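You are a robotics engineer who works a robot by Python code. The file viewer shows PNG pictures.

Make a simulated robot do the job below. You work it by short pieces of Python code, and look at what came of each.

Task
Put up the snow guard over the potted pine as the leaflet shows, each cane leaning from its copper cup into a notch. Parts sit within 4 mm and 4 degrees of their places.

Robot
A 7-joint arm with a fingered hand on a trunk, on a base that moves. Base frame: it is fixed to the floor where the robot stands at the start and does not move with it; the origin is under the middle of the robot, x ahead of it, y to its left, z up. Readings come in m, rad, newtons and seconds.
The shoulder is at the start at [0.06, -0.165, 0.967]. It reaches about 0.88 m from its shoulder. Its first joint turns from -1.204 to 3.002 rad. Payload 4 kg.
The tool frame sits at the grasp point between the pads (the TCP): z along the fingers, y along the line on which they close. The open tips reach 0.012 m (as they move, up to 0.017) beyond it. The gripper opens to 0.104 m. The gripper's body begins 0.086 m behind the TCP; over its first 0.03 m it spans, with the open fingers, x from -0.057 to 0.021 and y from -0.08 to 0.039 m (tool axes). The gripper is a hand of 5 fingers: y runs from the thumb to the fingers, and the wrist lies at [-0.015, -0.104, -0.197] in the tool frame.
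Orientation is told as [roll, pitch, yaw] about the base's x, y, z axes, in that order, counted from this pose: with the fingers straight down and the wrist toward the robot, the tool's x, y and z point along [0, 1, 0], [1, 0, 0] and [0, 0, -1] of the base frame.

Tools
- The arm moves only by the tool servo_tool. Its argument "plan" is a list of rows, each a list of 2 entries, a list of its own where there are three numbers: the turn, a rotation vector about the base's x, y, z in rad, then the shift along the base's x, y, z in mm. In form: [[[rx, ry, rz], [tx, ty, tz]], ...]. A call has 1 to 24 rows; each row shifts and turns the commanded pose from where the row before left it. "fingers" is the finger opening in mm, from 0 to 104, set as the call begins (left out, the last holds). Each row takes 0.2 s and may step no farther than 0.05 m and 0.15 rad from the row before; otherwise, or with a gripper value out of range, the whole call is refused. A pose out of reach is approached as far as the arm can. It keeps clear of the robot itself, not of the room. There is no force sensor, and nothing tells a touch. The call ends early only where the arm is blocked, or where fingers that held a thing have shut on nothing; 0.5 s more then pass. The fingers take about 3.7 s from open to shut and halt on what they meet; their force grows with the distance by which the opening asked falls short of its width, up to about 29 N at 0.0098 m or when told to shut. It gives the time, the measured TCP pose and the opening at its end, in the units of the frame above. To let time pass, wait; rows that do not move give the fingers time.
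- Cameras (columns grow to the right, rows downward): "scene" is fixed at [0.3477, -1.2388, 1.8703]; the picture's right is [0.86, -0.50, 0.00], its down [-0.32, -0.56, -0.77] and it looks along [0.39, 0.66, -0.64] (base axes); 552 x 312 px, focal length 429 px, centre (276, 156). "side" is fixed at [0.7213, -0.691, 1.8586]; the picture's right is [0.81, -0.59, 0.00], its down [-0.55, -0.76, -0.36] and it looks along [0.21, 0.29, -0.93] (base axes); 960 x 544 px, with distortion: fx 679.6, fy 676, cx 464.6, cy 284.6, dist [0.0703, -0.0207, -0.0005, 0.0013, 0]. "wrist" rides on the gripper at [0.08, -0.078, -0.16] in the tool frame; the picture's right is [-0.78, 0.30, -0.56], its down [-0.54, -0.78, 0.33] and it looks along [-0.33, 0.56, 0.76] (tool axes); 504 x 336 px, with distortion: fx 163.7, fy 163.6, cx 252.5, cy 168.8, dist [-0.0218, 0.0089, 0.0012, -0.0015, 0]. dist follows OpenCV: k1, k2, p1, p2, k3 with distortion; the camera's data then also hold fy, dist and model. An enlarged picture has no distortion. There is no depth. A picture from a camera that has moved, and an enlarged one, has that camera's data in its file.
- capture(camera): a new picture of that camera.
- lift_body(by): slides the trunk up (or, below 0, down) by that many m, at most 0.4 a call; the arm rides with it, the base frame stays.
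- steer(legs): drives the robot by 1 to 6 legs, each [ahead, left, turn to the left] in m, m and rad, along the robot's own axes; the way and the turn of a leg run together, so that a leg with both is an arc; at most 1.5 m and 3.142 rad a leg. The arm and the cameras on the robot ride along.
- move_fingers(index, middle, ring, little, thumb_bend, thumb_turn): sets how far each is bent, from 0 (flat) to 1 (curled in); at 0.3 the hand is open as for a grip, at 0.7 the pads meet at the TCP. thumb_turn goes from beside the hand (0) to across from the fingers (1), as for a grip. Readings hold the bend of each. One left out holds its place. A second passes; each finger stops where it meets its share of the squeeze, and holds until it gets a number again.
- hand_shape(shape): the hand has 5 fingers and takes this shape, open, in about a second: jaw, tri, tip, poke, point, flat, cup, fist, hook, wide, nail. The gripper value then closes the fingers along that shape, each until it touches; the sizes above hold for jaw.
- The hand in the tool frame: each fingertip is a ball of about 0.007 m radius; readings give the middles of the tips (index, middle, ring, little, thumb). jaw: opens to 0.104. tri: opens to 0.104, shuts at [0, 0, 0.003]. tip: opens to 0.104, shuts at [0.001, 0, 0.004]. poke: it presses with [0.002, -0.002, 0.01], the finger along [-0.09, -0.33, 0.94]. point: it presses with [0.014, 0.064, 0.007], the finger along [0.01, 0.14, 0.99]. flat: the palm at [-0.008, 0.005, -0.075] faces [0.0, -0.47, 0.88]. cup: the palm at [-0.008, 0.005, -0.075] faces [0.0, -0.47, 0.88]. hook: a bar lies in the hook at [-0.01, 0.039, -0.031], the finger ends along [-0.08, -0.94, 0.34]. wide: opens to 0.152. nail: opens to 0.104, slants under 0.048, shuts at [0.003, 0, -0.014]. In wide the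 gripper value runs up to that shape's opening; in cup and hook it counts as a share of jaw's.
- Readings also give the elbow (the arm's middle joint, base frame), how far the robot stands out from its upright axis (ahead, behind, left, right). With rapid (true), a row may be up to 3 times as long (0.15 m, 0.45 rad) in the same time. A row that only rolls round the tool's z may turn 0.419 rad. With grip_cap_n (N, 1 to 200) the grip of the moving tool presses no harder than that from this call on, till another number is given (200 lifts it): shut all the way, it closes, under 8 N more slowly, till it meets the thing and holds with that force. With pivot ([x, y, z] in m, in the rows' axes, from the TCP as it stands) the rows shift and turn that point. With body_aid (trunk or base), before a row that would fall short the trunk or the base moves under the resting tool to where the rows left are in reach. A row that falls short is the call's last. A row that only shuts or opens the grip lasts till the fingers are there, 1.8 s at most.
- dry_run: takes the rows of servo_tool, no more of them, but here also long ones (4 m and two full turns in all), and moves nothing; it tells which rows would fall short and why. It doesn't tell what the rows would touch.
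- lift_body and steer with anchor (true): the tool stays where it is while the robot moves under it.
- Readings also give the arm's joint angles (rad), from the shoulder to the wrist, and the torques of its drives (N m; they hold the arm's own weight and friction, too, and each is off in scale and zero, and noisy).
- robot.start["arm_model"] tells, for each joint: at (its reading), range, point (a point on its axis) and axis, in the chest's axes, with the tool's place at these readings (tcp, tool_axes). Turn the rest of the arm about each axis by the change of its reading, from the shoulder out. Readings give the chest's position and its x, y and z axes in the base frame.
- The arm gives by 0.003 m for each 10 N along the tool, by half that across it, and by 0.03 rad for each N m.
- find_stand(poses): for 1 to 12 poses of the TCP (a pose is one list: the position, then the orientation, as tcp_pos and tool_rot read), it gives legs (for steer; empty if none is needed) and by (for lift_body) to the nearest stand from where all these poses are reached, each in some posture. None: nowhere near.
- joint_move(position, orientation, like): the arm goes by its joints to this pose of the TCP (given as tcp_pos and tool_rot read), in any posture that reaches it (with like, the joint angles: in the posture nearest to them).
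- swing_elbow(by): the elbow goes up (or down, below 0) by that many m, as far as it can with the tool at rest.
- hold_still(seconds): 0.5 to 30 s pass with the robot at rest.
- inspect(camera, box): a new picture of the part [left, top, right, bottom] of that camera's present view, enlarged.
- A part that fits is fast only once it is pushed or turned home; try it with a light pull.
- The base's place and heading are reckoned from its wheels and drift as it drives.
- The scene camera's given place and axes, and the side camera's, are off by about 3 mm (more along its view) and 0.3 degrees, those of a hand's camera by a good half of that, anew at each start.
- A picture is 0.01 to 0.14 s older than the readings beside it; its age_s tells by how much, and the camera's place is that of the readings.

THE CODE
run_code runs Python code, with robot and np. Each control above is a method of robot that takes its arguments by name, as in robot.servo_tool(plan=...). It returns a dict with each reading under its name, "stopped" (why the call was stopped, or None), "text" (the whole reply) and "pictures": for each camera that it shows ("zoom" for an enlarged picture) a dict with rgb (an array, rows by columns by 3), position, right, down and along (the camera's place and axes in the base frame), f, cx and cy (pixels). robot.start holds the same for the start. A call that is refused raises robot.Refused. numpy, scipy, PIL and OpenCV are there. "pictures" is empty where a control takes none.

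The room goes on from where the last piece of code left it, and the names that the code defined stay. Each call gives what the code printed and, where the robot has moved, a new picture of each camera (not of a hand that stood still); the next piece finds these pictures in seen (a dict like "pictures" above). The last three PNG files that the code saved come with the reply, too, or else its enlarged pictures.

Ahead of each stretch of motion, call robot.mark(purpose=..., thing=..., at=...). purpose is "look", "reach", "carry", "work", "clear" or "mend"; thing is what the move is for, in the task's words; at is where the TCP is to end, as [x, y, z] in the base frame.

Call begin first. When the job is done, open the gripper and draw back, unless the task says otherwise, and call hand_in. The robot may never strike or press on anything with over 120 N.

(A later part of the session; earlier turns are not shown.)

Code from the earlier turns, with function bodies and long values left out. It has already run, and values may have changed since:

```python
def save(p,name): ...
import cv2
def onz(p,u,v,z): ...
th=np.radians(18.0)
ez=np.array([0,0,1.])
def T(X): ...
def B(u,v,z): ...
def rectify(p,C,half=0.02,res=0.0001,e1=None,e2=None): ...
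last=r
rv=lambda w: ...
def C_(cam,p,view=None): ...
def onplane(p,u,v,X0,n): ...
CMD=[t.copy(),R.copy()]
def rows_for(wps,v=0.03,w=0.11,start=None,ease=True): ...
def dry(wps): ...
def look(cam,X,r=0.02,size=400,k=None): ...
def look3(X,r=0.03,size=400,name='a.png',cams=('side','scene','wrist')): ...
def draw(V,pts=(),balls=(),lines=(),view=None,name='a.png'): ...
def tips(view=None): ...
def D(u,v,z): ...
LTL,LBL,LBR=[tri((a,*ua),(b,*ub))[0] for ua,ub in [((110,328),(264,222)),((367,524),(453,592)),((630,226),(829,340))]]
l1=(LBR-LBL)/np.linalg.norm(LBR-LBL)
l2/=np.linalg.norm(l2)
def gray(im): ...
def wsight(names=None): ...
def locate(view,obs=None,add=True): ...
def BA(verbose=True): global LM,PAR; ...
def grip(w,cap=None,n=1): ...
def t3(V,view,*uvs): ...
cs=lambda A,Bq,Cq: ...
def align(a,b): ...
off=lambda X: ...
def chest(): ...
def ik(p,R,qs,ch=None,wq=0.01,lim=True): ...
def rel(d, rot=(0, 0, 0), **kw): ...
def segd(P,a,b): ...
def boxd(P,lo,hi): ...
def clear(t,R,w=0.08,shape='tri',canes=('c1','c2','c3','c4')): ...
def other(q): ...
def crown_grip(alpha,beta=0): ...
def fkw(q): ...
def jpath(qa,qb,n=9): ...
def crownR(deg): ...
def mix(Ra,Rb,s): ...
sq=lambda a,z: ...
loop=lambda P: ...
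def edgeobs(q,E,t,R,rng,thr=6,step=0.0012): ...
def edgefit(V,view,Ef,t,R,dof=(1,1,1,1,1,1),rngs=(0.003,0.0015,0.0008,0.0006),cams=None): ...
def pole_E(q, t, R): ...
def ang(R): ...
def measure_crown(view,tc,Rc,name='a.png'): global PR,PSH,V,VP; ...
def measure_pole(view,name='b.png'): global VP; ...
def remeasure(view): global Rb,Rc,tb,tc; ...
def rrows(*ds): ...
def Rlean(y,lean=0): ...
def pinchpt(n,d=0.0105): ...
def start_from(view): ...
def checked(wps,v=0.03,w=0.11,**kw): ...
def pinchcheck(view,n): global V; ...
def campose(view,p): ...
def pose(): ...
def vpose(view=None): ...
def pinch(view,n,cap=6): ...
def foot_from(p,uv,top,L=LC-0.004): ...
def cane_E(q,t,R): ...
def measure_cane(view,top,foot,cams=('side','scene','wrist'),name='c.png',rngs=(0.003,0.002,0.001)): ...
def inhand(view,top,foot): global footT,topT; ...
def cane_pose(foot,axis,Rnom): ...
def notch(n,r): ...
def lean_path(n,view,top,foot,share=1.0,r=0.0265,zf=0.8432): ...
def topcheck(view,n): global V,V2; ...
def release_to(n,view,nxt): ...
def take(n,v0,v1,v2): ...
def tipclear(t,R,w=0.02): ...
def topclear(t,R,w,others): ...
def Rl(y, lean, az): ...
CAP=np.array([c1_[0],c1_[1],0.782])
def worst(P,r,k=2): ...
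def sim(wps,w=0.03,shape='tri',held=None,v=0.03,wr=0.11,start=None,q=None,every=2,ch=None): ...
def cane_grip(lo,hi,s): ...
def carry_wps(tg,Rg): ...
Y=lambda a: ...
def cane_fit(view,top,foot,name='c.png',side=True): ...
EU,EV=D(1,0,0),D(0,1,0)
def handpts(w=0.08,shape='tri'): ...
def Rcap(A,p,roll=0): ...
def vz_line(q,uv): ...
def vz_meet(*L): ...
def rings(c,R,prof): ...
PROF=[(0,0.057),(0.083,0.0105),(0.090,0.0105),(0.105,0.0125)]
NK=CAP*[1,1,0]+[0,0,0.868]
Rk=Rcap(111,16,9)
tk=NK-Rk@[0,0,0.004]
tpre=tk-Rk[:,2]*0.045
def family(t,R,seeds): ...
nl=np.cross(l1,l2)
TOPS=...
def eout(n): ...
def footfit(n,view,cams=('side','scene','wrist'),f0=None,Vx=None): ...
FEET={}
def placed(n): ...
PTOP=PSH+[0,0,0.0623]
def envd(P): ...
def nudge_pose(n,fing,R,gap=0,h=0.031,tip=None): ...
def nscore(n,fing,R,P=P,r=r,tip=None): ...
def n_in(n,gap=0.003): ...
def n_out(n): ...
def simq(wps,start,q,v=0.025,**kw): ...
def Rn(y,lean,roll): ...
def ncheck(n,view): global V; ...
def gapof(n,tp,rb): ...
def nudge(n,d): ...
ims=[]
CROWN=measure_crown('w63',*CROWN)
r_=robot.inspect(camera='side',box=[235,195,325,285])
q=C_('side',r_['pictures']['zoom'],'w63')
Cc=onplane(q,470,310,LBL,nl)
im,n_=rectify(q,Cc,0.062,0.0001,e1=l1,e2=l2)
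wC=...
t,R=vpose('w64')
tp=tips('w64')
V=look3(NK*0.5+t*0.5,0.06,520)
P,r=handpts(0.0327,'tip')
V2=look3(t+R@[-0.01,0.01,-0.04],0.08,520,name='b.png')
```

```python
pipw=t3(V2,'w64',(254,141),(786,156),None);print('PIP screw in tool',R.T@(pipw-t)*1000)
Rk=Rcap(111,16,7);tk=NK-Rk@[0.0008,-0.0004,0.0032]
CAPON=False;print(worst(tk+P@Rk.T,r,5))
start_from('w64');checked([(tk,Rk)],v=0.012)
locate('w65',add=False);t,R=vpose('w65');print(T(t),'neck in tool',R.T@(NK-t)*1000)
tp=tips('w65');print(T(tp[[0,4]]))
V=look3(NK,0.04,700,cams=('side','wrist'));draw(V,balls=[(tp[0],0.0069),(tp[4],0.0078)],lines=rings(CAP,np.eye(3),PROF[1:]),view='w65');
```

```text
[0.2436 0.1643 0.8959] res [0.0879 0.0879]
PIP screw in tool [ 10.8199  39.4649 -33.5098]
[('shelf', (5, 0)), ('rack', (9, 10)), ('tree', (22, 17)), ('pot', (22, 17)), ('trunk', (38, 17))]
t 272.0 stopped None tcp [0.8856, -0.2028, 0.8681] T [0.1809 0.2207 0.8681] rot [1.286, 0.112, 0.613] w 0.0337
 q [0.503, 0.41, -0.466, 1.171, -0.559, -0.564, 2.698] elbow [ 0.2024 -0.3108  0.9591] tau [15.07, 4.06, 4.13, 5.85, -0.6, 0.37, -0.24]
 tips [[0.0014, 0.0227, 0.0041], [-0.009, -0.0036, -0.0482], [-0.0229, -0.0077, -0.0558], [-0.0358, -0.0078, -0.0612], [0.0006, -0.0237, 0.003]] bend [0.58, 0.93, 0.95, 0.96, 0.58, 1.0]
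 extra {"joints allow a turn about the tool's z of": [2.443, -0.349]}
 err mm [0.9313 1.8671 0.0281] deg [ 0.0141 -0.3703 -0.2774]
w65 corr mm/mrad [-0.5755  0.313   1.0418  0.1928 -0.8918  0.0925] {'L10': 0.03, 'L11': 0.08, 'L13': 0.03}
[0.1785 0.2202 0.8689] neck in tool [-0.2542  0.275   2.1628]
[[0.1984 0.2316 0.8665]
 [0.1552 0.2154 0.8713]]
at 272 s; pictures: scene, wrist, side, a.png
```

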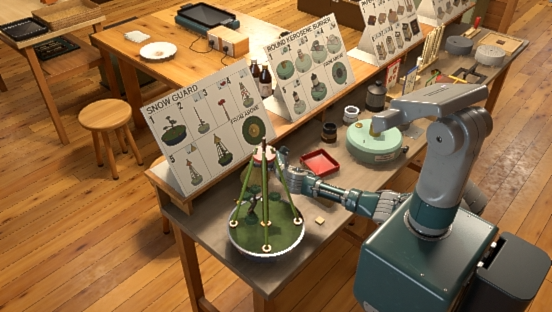

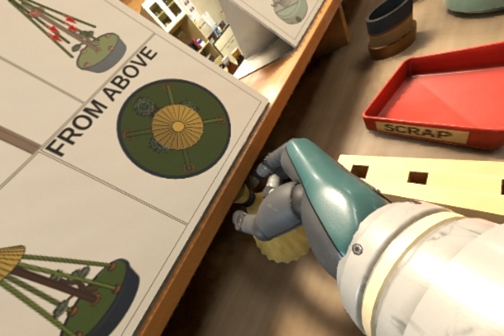

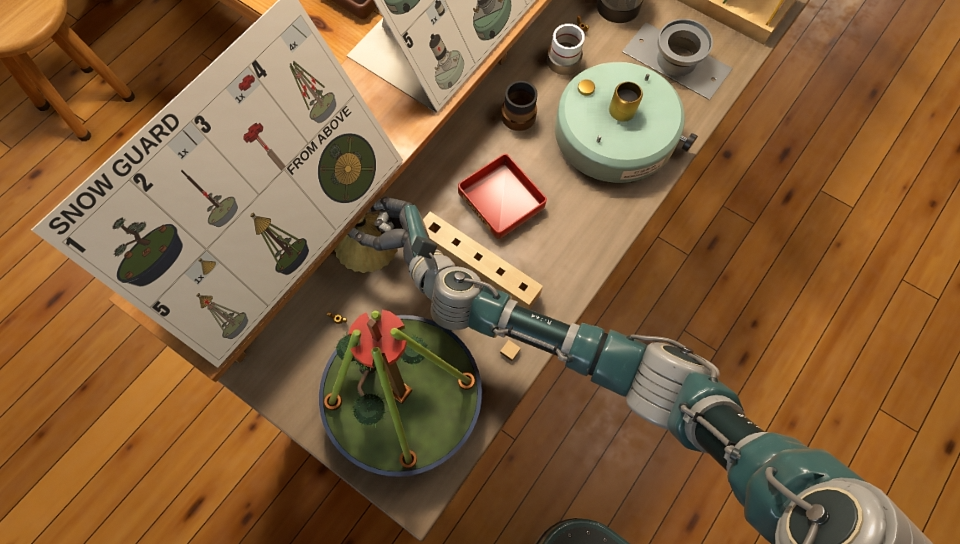

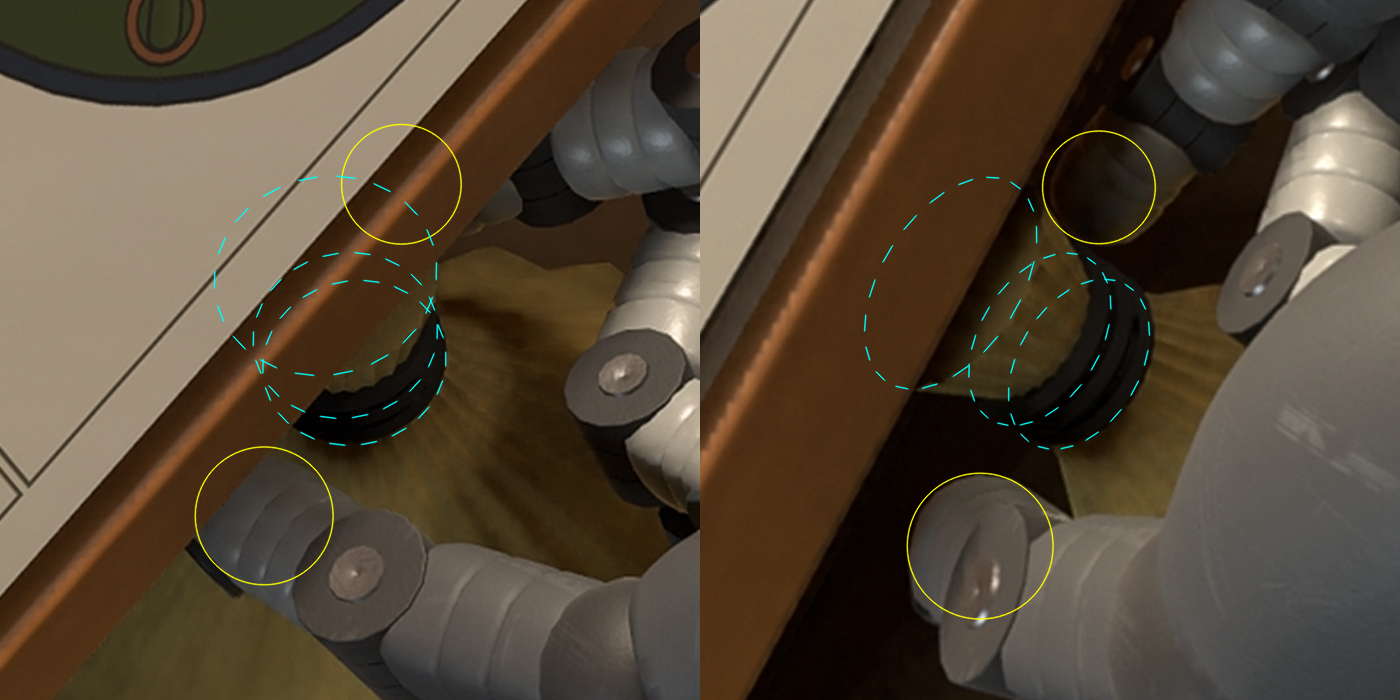

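```python
grip(0,7,n=2)
tp=tips('w65');print(T(tp[[0,4]]))
V=look3(NK,0.04,700,cams=('side','wrist'));draw(V,balls=[(tp[0],0.0069),(tp[4],0.0078)],lines=rings(CAP,np.eye(3),PROF),view='w65');
t,R=vpose('w65');capT=(R.T@(CAP-t),R.T)
cp=np.array([[r_*np.cos(a),r_*np.sin(a),h] for h,r_ in ((0,0.057),(0.02,0.045),(0.04,0.033),(0.06,0.021),(0.105,0.0128)) for a in np.arange(28)*2*np.pi/28])
heldc=(capT[0]+cp@capT[1].T,np.zeros(len(cp)))
start_from('w65');tk,Rk=CMD[0].copy(),CMD[1].copy();Yk=lambda a:rv([0,0,np.radians(a)])@Rk
wD=[(tk+D(0,-0.003,0.002),Rk),(tk+D(-0.002,-0.03,0.003),Rk),(tk+D(-0.006,-0.06,0.025),Yk(2)),(tk+D(-0.01,-0.09,0.085),Yk(7))]
sim(wD,w=0.02,shape='tip',held=heldc,v=0.01,every=1);
```

```text
t 273.7 stopped None tcp [0.8857, -0.2031, 0.8679] T [0.1809 0.2204 0.8679] rot [1.285, 0.113, 0.612] w 0.0221
 q [0.501, 0.41, -0.466, 1.171, -0.559, -0.564, 2.698] elbow [ 0.2024 -0.3108  0.9591] tau [15.77, 4.7, 3.94, 5.96, -0.57, 0.33, -0.15]
 tips [[-0.0004, 0.0172, 0.0026], [-0.0085, -0.0044, -0.0541], [-0.0245, -0.007, -0.0623], [-0.037, -0.0079, -0.0672], [0.0002, -0.0145, 0.0024]] bend [0.63, 0.98, 1.0, 1.0, 0.63, 1.0]
 extra {"joints allow a turn about the tool's z of": [2.443, -0.349]}
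[[0.1937 0.2276 0.8656]
 [0.164  0.2174 0.8698]]
0 [0.178 0.22  0.869] [ 0.5   0.41 -0.47  1.16 -0.55 -0.56  2.7 ]  [('shelf', (4, 0)), ('rack', (10, 10))] | [('table', (0, 0)), ('shelf', (5, 16))]
1 [0.178 0.217 0.871] [ 0.5   0.41 -0.47  1.18 -0.54 -0.57  2.69]  [('shelf', (3, 0)), ('rack', (12, 10))] | [('table', (2, 0)), ('shelf', (4, 16))]
2 [0.178 0.211 0.871] [ 0.48  0.43 -0.47  1.21 -0.54 -0.58  2.69]  [('shelf', (6, 1)), ('rack', (12, 10))] | [('table', (2, 0)), ('shelf', (3, 16))]
3 [0.177 0.201 0.871] [ 0.45  0.44 -0.46  1.26 -0.53 -0.6   2.69]  [('shelf', (11, 1)), ('rack', (13, 10))] | [('table', (3, 0)), ('shelf', (3, 16))]
4 [0.177 0.191 0.872] [ 0.42  0.45 -0.46  1.31 -0.53 -0.62  2.69]  [('rack', (14, 10)), ('shelf', (15, 1))] | [('table', (3, 0)), ('shelf', (4, 17))]
5 [0.176 0.183 0.874] [ 0.39  0.47 -0.46  1.35 -0.51 -0.63  2.68]  [('rack', (16, 10)), ('shelf', (20, 1))] | [('table', (5, 0)), ('rack', (10, 3))]
6 [0.174 0.174 0.879] [ 0.37  0.5  -0.46  1.4  -0.49 -0.65  2.67]  [('rack', (20, 10)), ('shelf', (23, 2))] | [('rack', (8, 0)), ('table', (10, 0))]
7 [0.173 0.167 0.886] [ 0.35  0.52 -0.46  1.45 -0.46 -0.66  2.65]  [('rack', (27, 8)), ('shelf', (27, 2))] | [('rack', (7, 0)), ('table', (17, 0))]
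8 [0.172 0.16  0.893] [ 0.34  0.54 -0.46  1.5  -0.43 -0.68  2.64]  [('FR', (32, 17)), ('rack', (33, 8))] | [('rack', (8, 0)), ('table', (25, 0))]
9 [0.172 0.155 0.9  ] [ 0.33  0.57 -0.47  1.54 -0.41 -0.69  2.63]  [('FR', (36, 17)), ('leaf', (37, 2))] | [('rack', (7, 0)), ('table', (32, 0))]
10 [0.171 0.149 0.908] [ 0.32  0.59 -0.47  1.58 -0.38 -0.7   2.61]  [('FR', (40, 17)), ('leaf', (42, 2))] | [('rack', (8, 0)), ('table', (39, 0))]
11 [0.17  0.144 0.916] [ 0.31  0.62 -0.47  1.62 -0.35 -0.71  2.6 ]  [('FR', (44, 17)), ('shelf', (48, 2))] | [('rack', (9, 0)), ('shelf', (38, 9))]
12 [0.17  0.14  0.925] [ 0.31  0.64 -0.47  1.65 -0.31 -0.73  2.59]  [('FR', (49, 17)), ('shelf', (53, 2))] | [('rack', (14, 0)), ('shelf', (38, 9))]
13 [0.169 0.136 0.934] [ 0.31  0.67 -0.47  1.68 -0.28 -0.74  2.58]  [('FR', (54, 17)), ('shelf', (58, 2))] | [('rack', (22, 0)), ('shelf', (37, 5))]
14 [0.169 0.132 0.943] [ 0.31  0.7  -0.47  1.72 -0.25 -0.75  2.56]  [('FR', (59, 17)), ('shelf', (65, 2))] | [('rack', (31, 0)), ('shelf', (34, 5))]
15 [0.169 0.131 0.95 ] [ 0.31  0.71 -0.48  1.74 -0.22 -0.75  2.55]  [('FR', (63, 17)), ('shelf', (69, 2))] | [('shelf', (33, 5)), ('rack', (38, 0))]
16 [0.168 0.13  0.954] [ 0.32  0.72 -0.48  1.74 -0.21 -0.76  2.55]  [('FR', (65, 17)), ('shelf', (71, 2))] | [('shelf', (33, 1)), ('pot', (40, 2))]
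at 274 s; pictures: scene, wrist, side, a.png
```

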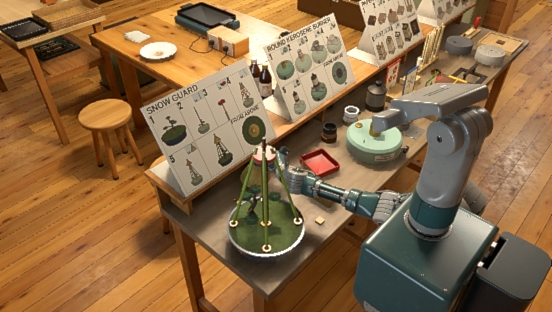

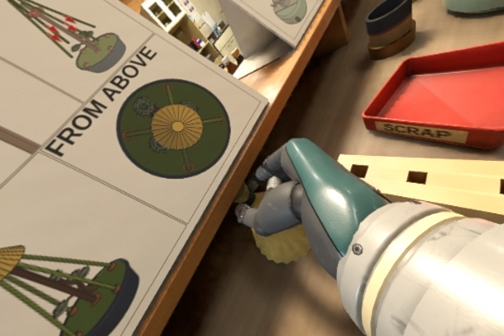

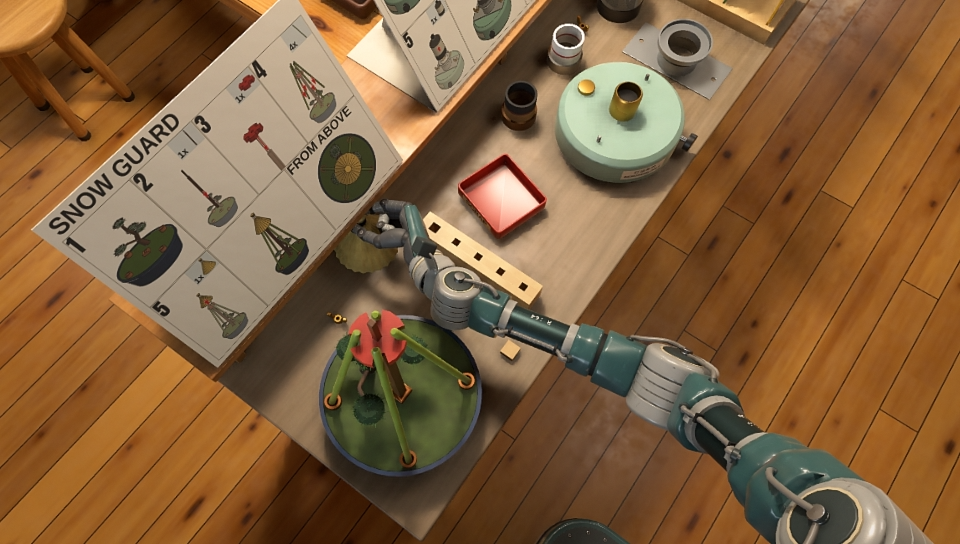

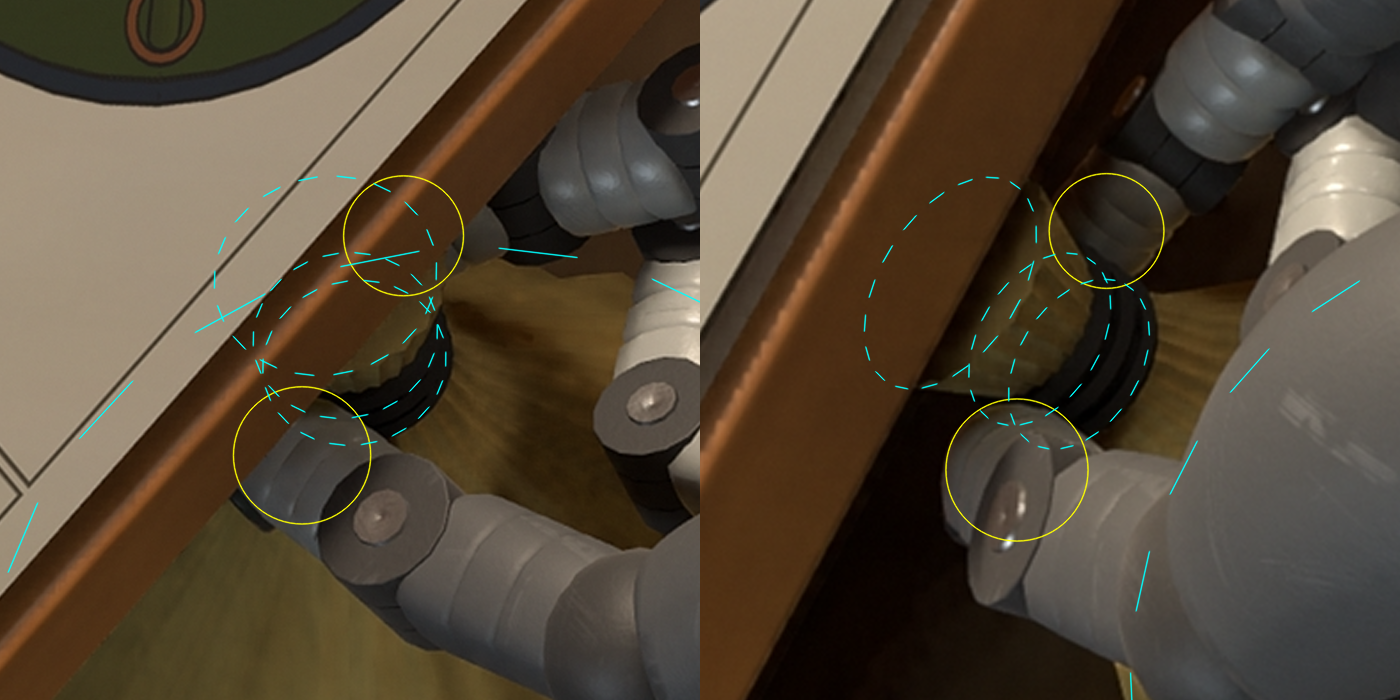

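```python
wD=[(tk+D(0,-0.003,0.002),Rk),(tk+D(-0.003,-0.03,0.003),Rk),(tk+D(-0.008,-0.056,0.028),Yk(3)),(tk+D(-0.01,-0.088,0.09),Yk(8))]
robot.mark(purpose='carry',thing='straw cap',at=B(0,0,1.199).tolist())
checked(wD,v=0.011)
locate('w66',add=False);t,R=vpose('w66');cb,Rb=t+R@capT[0],R@capT[1]
V=look3(cb+[0,0,0.05],0.08,520);draw(V,lines=rings(cb,Rb,PROF),view='w66');
```

```text
t 277.2 stopped None tcp [0.9006, -0.2905, 0.9576] T [0.1705 0.1323 0.9576] rot [1.288, 0.118, 0.756] w 0.0221
 q [0.3, 0.696, -0.421, 1.751, -0.169, -0.738, 2.464] elbow [ 0.2873 -0.3873  0.9783] tau [12.5, 7.42, 5.54, 4.85, -0.59, 0.67, -0.18]
 tips [[-0.0004, 0.0172, 0.0026], [-0.0089, -0.002, -0.0594], [-0.0249, -0.0051, -0.0658], [-0.0368, -0.0064, -0.0713], [0.0012, -0.0151, 0.0022]] bend [0.63, 1.0, 1.0, 1.0, 0.63, 1.0]
 extra {"joints allow a turn about the tool's z of": [2.618, -0.698]}
 err mm [ 1.9097  1.0289 -1.0426] deg [-0.102   0.1624 -0.0323]
w66 corr mm/mrad [ 0.0032 -0.1096 -0.0223 -0.1212  0.5268  0.0049] {'L02': 0.11, 'L05': 0.11, 'L06': 0.07, 'L07': 0.0, 'L08': 0.05, 'L09': 0.05, 'L10': 0.04, 'L11': 0.23, 'L12': 0.11, 'L13': 0.03, 'L14': 0.04, 'BR': 0.11}
at 277 s; pictures: scene, wrist, side, a.png
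```

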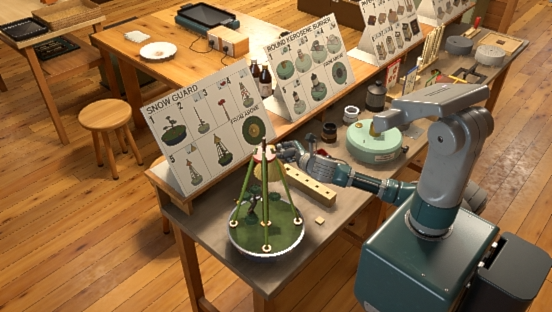

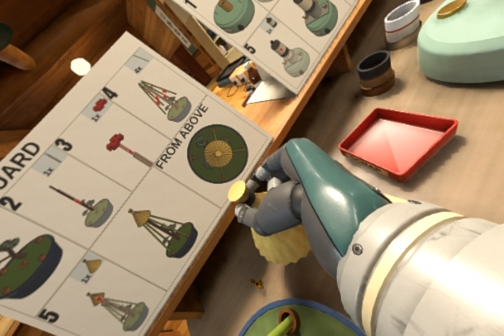

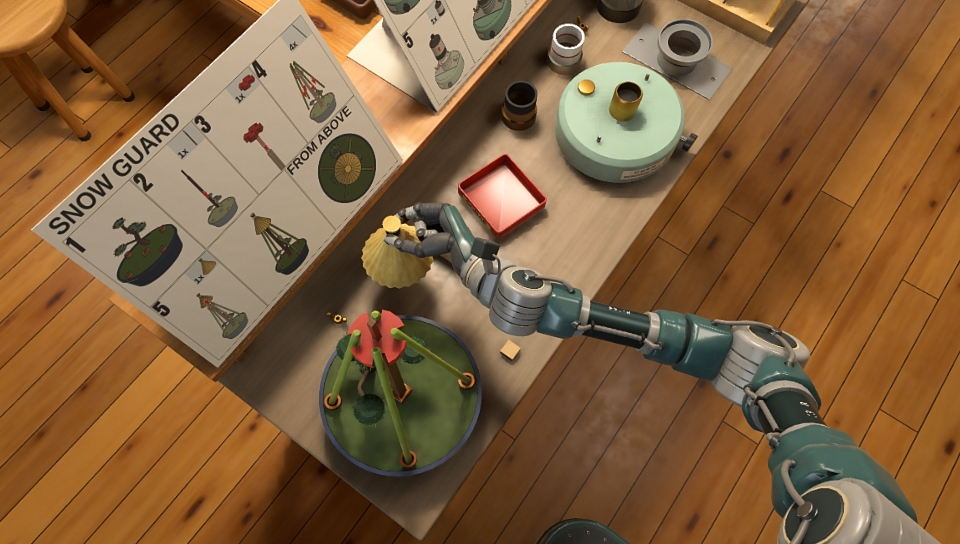

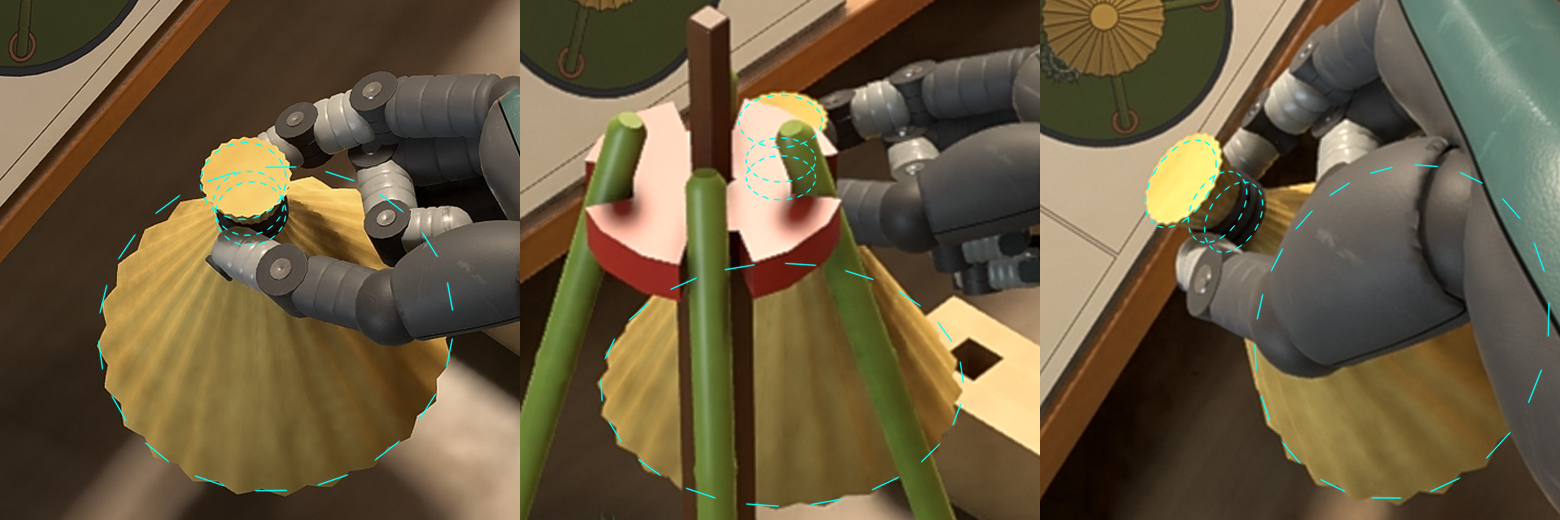

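```python
def zig(ro,ri,h):
    a=np.arange(48)*np.pi/24;rr=np.where(np.arange(48)%2==0,ro,ri);return np.c_[rr*np.cos(a),rr*np.sin(a),0*a+h]
RO,RI,KO,KI,KH=0.0570,0.0545,0.0131,0.0123,0.105
def cap_E(q,t,R):
    d=R.T@(q['position']-t);E=[]
    for a,b in loop(zig(RO,RI,0)):
        m=(a+b)/2;nrm=np.r_[m[:2]/np.linalg.norm(m[:2])*0.86,0.51]
        if nrm@(d-m)/np.linalg.norm(d-m)>0.08:E.append((a,b))
    return E+loop(zig(KO,KI,KH))
q=C_('side',V['side'],'w66');im,n_=rectify(q,cb,0.065,0.00015,e1=EU,e2=EV)
pol=cv2.warpPolar(im,(n_,1440),(n_,n_),n_,cv2.INTER_CUBIC)[:,int(0.048/0.00015):];pol=np.ascontiguousarray(pol.transpose(1,0,2));pol=cv2.resize(pol,None,fx=1,fy=3)
for rr in (0.054,0.057):cv2.line(pol,(0,int((rr-0.048)/0.00005)),(1440,int((rr-0.048)/0.00005)),(0,255,255),1)
for k in range(24):cv2.line(pol,(60*k,260),(60*k,330),(0,255,255),1)
save(pol,'b.png')
TOPS['BR']=onz(C_('side',look('side',CROWN[0]-[0,0,0.005],0.045,600),'w66'),283,127,1.1505);print(T(TOPS['BR']))
f_,im=footfit('BR','w66',f0=FEET['BR'],cams=('wrist',));save(im,'c.png')
```

```text
[0.0158 0.0115 1.1505]
BR out,tang mm [ 0.66 -1.55] off leaflet 3.5 [('wrist', [-0.85, -0.47], np.float64(0.0), 4, np.float64(0.0))]
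at 277 s; pictures: b.png, c.png
```

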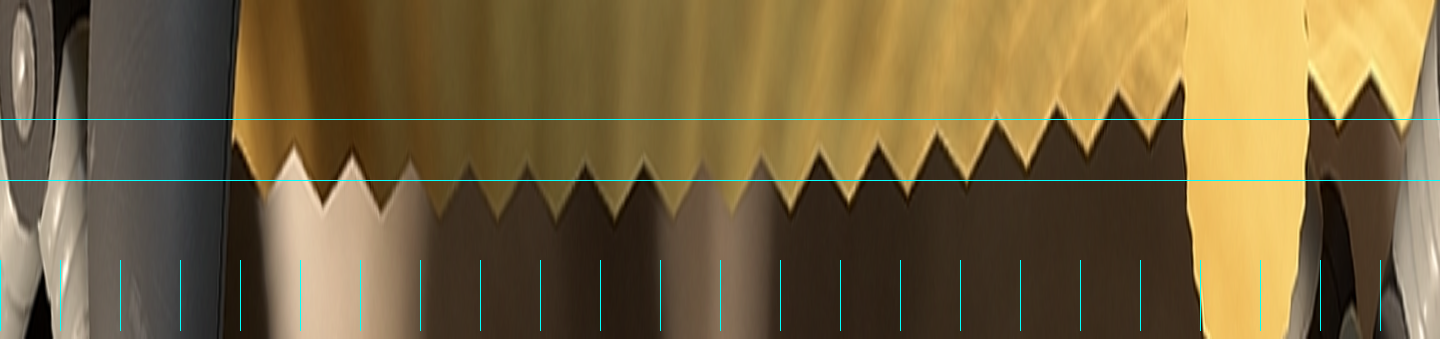

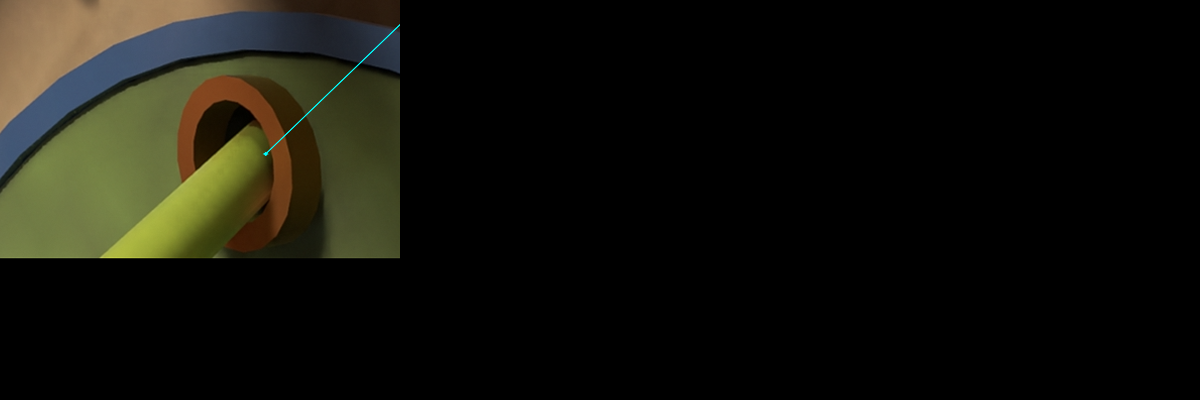

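```python
n='BR';c0=LM[n]*[1,1,0]+[0,0,0.8422];e=eout(n);tn=np.cross(ez,e)
pw=look('wrist',c0+[0,0,0.01],0.022,900,k=6);pw=dict(pw,rgb=(255*(pw['rgb']/255.)**0.6).astype(np.uint8));BRV={'w66':pw}
def cane_lines(f,top,q,h1=0.03):
    a=(top-f)/np.linalg.norm(top-f);s=np.cross(q['position']-f,a);s/=np.linalg.norm(s)
    return [(f+a*0.0025+k*s*0.0046,f+a*h1+k*s*0.0046) for k in (1,-1)]+rings(f,align(ez,a),[(0.0025,0.0046),(0,0.003)])
f=c0+e*0.0011-tn*0.00235
draw({'wrist':pw},lines=cane_lines(f,TOPS[n],C_('wrist',pw,'w66'))+rings(LM[n],np.eye(3),[(0,0.0083),(0,0.012)]),view='w66',name='c.png')
RO,RI=0.0564,0.0536
Rb=rv([0,0,th-np.radians(3.7)]);cb2=cb+D(-0.0018,-0.0017,0)
V={c:look(c,cb+[0,0,0.045],0.08,700) for c in ('side','scene','wrist')}
Rb=align(ez,cb+[0,0,0.105]-cb2)@Rb
cb2,Rb=edgefit(V,'w66',cap_E,cb2,Rb,rngs=(0.002,0.0012,0.0008,0.0006));print(T(cb2),ang(Rb),T(cb2+Rb[:,2]*0.07))
def drawcap(V,c,R,view,name='a.png'):
    im=draw(V,[c+R@x for x in np.vstack([zig(RO,RI,0),zig(KO,KI,KH)[::2]])],view=view,name=None);save(cv2.resize(im,(1800,int(1800*im.shape[0]/im.shape[1])),interpolation=cv2.INTER_AREA),name)
drawcap(V,cb2,Rb,'w66')
```

```text
fit {'side': (124, 211, 0.2), 'scene': (65, 113, 0.17), 'wrist': (70, 139, 0.25)}
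[0.1646 0.133  0.8702] lean u,v 2.59 1.05 yaw -3.92 [0.1678 0.1343 0.9401]
at 277 s; pictures: c.png, a.png
```

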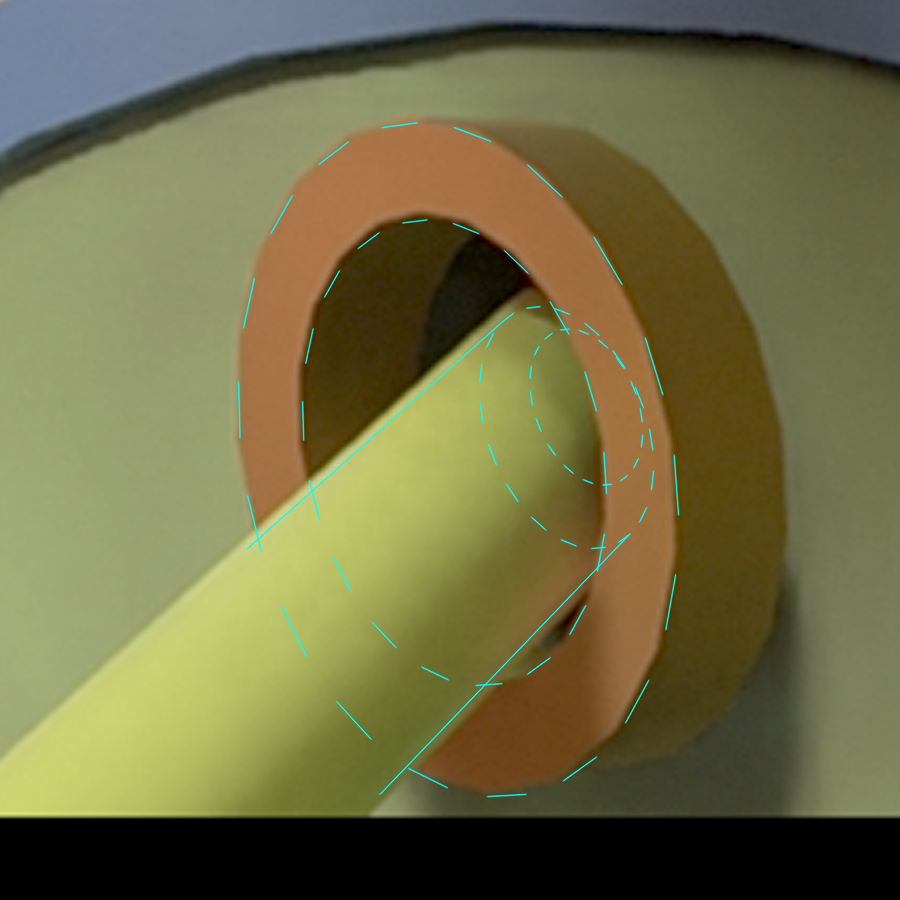

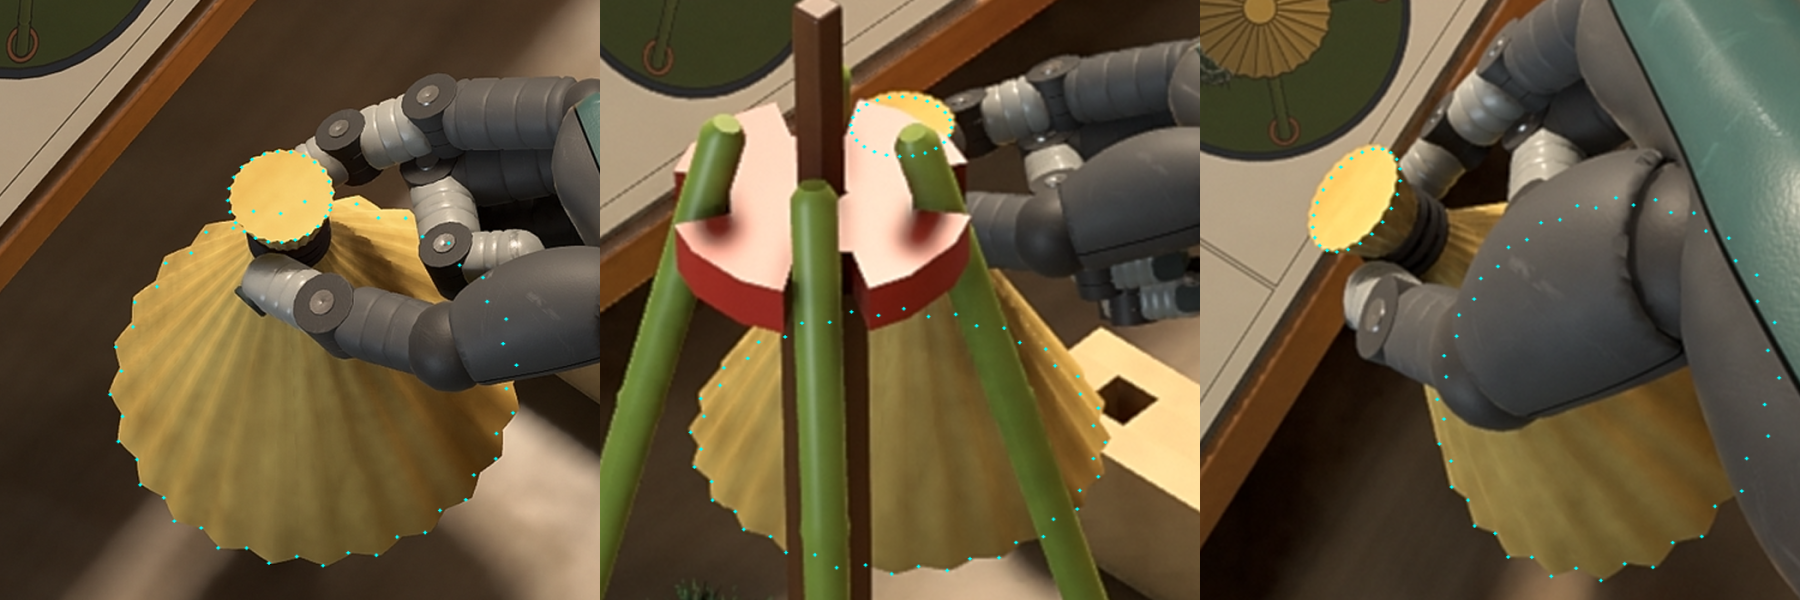

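```python
t,R=vpose('w66');capT=(R.T@(cb2-t),R.T@Rb);heldc=(capT[0]+cp@capT[1].T,np.zeros(len(cp)))
RCAP=rv([0,0,th+np.radians(15)])
def cap_pose(c,Rc=RCAP):
    R=Rc@capT[1].T;return np.array(c)-R@capT[0],R
Vp={c:look(c,PTOP,0.012,400) for c in ('side','scene')};draw(Vp,[PTOP],view='w66',name='b.png')
AXY=PTOP*[1,1,0];print(T(AXY))
start_from('w66');Rf=cap_pose(AXY)[1]
wE=[(B(0.15,0.10,1.19),mix(CMD[1],Rf,0.7)),cap_pose(B(0.085,0.055,1.203)),cap_pose(B(0.012,0.008,1.205)),cap_pose(AXY+[0,0,1.17]),cap_pose(AXY+[0,0,1.137])]
sim(wE,w=0.02,shape='tip',held=heldc,v=0.022,every=2);dry(wE);print(len(rows_for(wE,0.022)[0]))
```

```text
[ 0.0003 -0.0003  0.    ]
0 [0.168 0.132 0.959] [ 0.3   0.69 -0.42  1.74 -0.16 -0.73  2.46]  [('FR', (69, 17)), ('shelf', (72, 2))] | [('shelf', (31, 1)), ('pot', (42, 2))]
2 [0.168 0.131 0.983] [ 0.33  0.74 -0.43  1.78 -0.09 -0.75  2.43]  [('FR', (79, 17)), ('shelf', (87, 2))] | [('shelf', (20, 1)), ('leaf', (37, 5))]
4 [0.167 0.128 1.029] [ 0.4   0.82 -0.44  1.86  0.06 -0.8   2.38]  [('FR', (98, 17)), ('BR', (111, 13))] | [('shelf', (34, 1)), ('leaf', (42, 1))]
6 [0.164 0.123 1.073] [ 0.47  0.9  -0.44  1.92  0.19 -0.84  2.32]  [('FR', (115, 17)), ('crown', (118, 17))] | [('leaf', (69, 1)), ('shelf', (75, 1))]
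8 [0.16  0.116 1.116] [ 0.54  0.96 -0.44  1.97  0.33 -0.88  2.27]  [('crown', (123, 13)), ('BR', (125, 13))] | [('BR', (81, 2)), ('leaf', (96, 1))]
10 [0.155 0.108 1.156] [ 0.62  1.01 -0.44  2.    0.46 -0.91  2.21]  [('crown', (125, 13)), ('BR', (130, 13))] | [('BR', (83, 2)), ('crown', (111, 2))]
12 [0.149 0.099 1.194] [ 0.71  1.04 -0.44  2.03  0.58 -0.95  2.16]  [('crown', (133, 14)), ('BR', (133, 14))] | [('BR', (83, 2)), ('crown', (90, 2))]
14 [0.134 0.086 1.238] [ 0.82  1.04 -0.44  2.06  0.68 -1.05  2.11]  [('pole', (137, 14)), ('BR', (138, 15))] | [('crown', (72, 2)), ('BR', (76, 2))]
16 [0.11  0.069 1.277] [ 0.95  1.01 -0.45  2.1   0.75 -1.17  2.1 ]  [('pole', (134, 15)), ('BR', (145, 15))] | [('BR', (62, 2)), ('pole', (66, 2))]
18 [0.082 0.049 1.292] [ 1.01  0.97 -0.46  2.16  0.76 -1.26  2.13]  [('pole', (124, 15)), ('BR', (141, 9))] | [('pole', (40, 2)), ('BR', (53, 2))]
20 [0.042 0.023 1.293] [ 1.06  0.9  -0.51  2.27  0.69 -1.4   2.23]  [('pole', (103, 9)), ('FR', (121, 9))] | [('pole', (23, 2)), ('BL', (51, 2))]
22 [0.01  0.003 1.292] [ 1.11  0.83 -0.56  2.34  0.64 -1.51  2.3 ]  [('pole', (88, 8)), ('FR', (107, 8))] | [('pole', (45, 2)), ('FL', (58, 2))]
24 [ 0.001 -0.003  1.248] [ 0.98  0.85 -0.61  2.41  0.51 -1.47  2.35]  [('pole', (52, 8)), ('FR', (64, 8))] | [('pole', (32, 9)), ('FR', (33, 3))]
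26 [ 0.001 -0.003  1.226] [ 0.91  0.87 -0.62  2.43  0.45 -1.42  2.37]  [('pole', (36, 2)), ('FR', (46, 8))] | [('FR', (21, 7)), ('BL', (21, 5))]
every row is in reach
fingertips at the last pose, as now bent (base frame): [[0.784, -0.451, 1.222], [0.83, -0.496, 1.233], [0.838, -0.505, 1.219], [0.845, -0.511, 1.209], [0.77, -0.48, 1.226]]
26
at 277 s; pictures: scene, wrist, side, b.png
```

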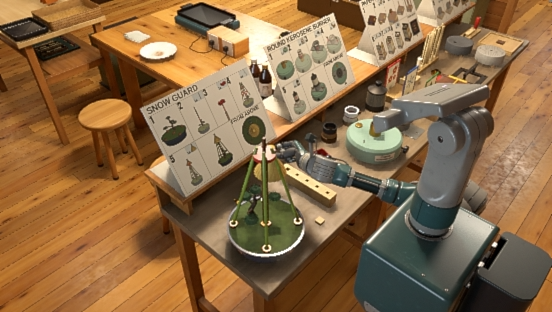

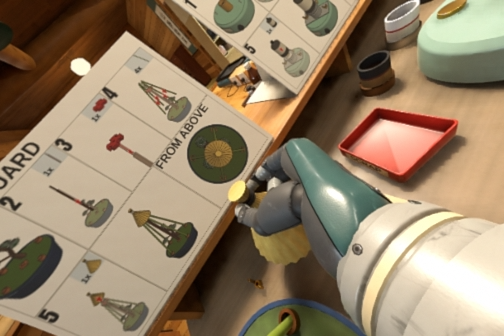

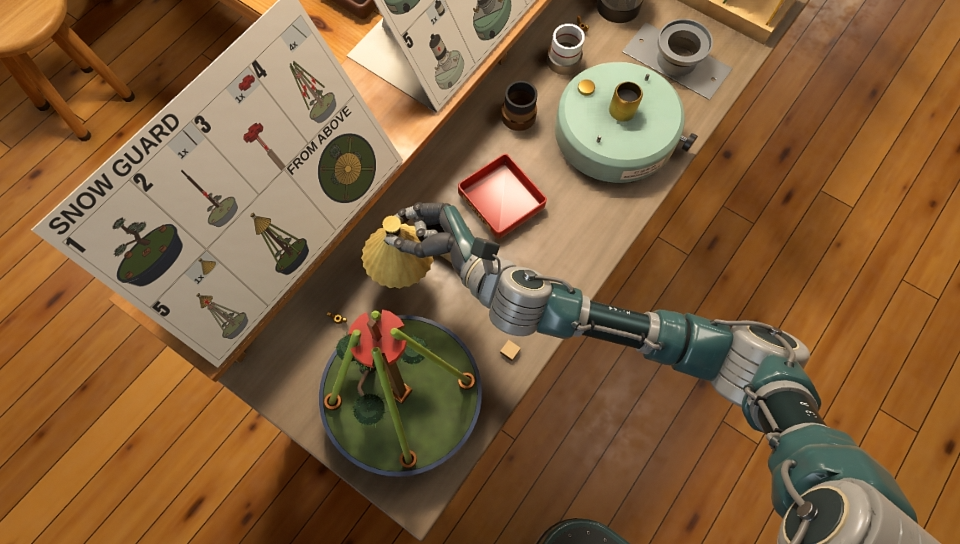

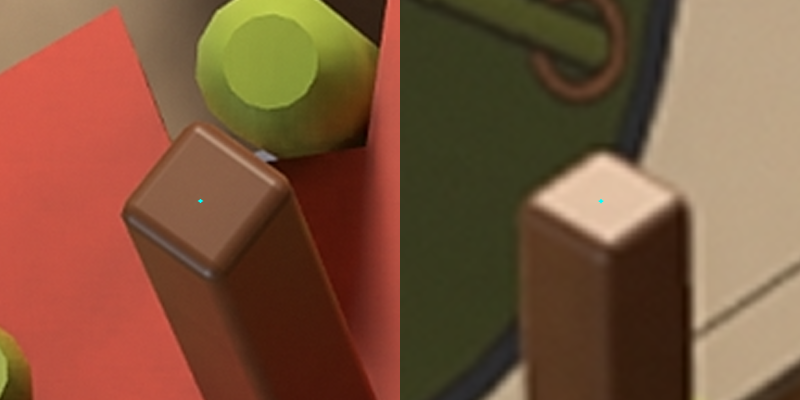

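```python
PTOP=t3(Vp,'w66',(206,198),(606,198));AXY=PTOP*[1,1,0]
wE=[(B(0.15,0.10,1.19),mix(CMD[1],Rf,0.7)),cap_pose(B(0.085,0.055,1.203)),cap_pose(B(0.012,0.008,1.205)),cap_pose(AXY+[0,0,1.178]),cap_pose(AXY+[0,0,1.152])]
checked(wE,v=0.023)
def capfit(view,c=None,Rc=None,cams=('side','scene','wrist'),held=True):
    global V,capT
    t,R=vpose(view)
    if c is None:c,Rc=t+R@capT[0],R@capT[1]
    V={k:look(k,c+[0,0,0.045],0.08,700) for k in cams}
    c,Rc=edgefit(V,view,cap_E,c,Rc,rngs=(0.003,0.002,0.0012,0.0008,0.0006));print('cap base',T(c),ang(Rc),'seat',T(c+Rc[:,2]*0.07))
    if held:capT=(R.T@(c-t),R.T@Rc);print(' in hand',capT[0]*1000)
    drawcap(V,c,Rc,view);return c,Rc
locate('w67',add=False);cb,Rb=capfit('w67')
```

```text
[ 0.0006 -0.0005  1.1821] res [0.0251 0.0251]
t 283.1 stopped None tcp [0.7787, -0.4678, 1.2398] T [ 0.0036 -0.0035  1.2398] rot [1.283, 0.063, 1.085] w 0.0221
 q [0.955, 0.848, -0.607, 2.421, 0.485, -1.461, 2.346] elbow [ 0.3244 -0.2805  1.105 ] tau [12.24, 3.14, 5.31, 0.49, -0.87, 0.69, -0.15]
 tips [[-0.0004, 0.0172, 0.0026], [-0.0089, -0.002, -0.0594], [-0.0249, -0.0051, -0.0658], [-0.0368, -0.0064, -0.0713], [0.0012, -0.0151, 0.0022]] bend [0.63, 1.0, 1.0, 1.0, 0.63, 1.0]
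 extra {"joints allow a turn about the tool's z of": [1.047, -6.283]}
 err mm [ 2.1329  0.5891 -0.7425] deg [ 0.2529 -0.3717 -0.1345]
w67 corr mm/mrad [-0.4656  0.6656  0.057  -0.5872  0.3253  2.6404] {'L00': 0.08, 'L01': 0.07, 'L02': 0.14, 'L03': 0.08, 'L04': 0.06, 'L05': 0.12, 'L06': 0.2, 'L09': 0.18, 'L11': 0.29, 'L12': 0.14, 'BL': 0.28, 'BR': 9.85, 'FR': 10.49, 'FL': 0.25}
  fit {'side': (137, 226, 0.19), 'scene': (79, 131, 0.2), 'wrist': (96, 194, 0.26)}
cap base [ 0.0024 -0.0005  1.1539] lean u,v -0.04 -0.73 yaw 15.23 seat [ 0.0023 -0.0014  1.2239]
 in hand [-81.7023   6.9423  26.0316]
at 283 s; pictures: scene, wrist, side, a.png
```

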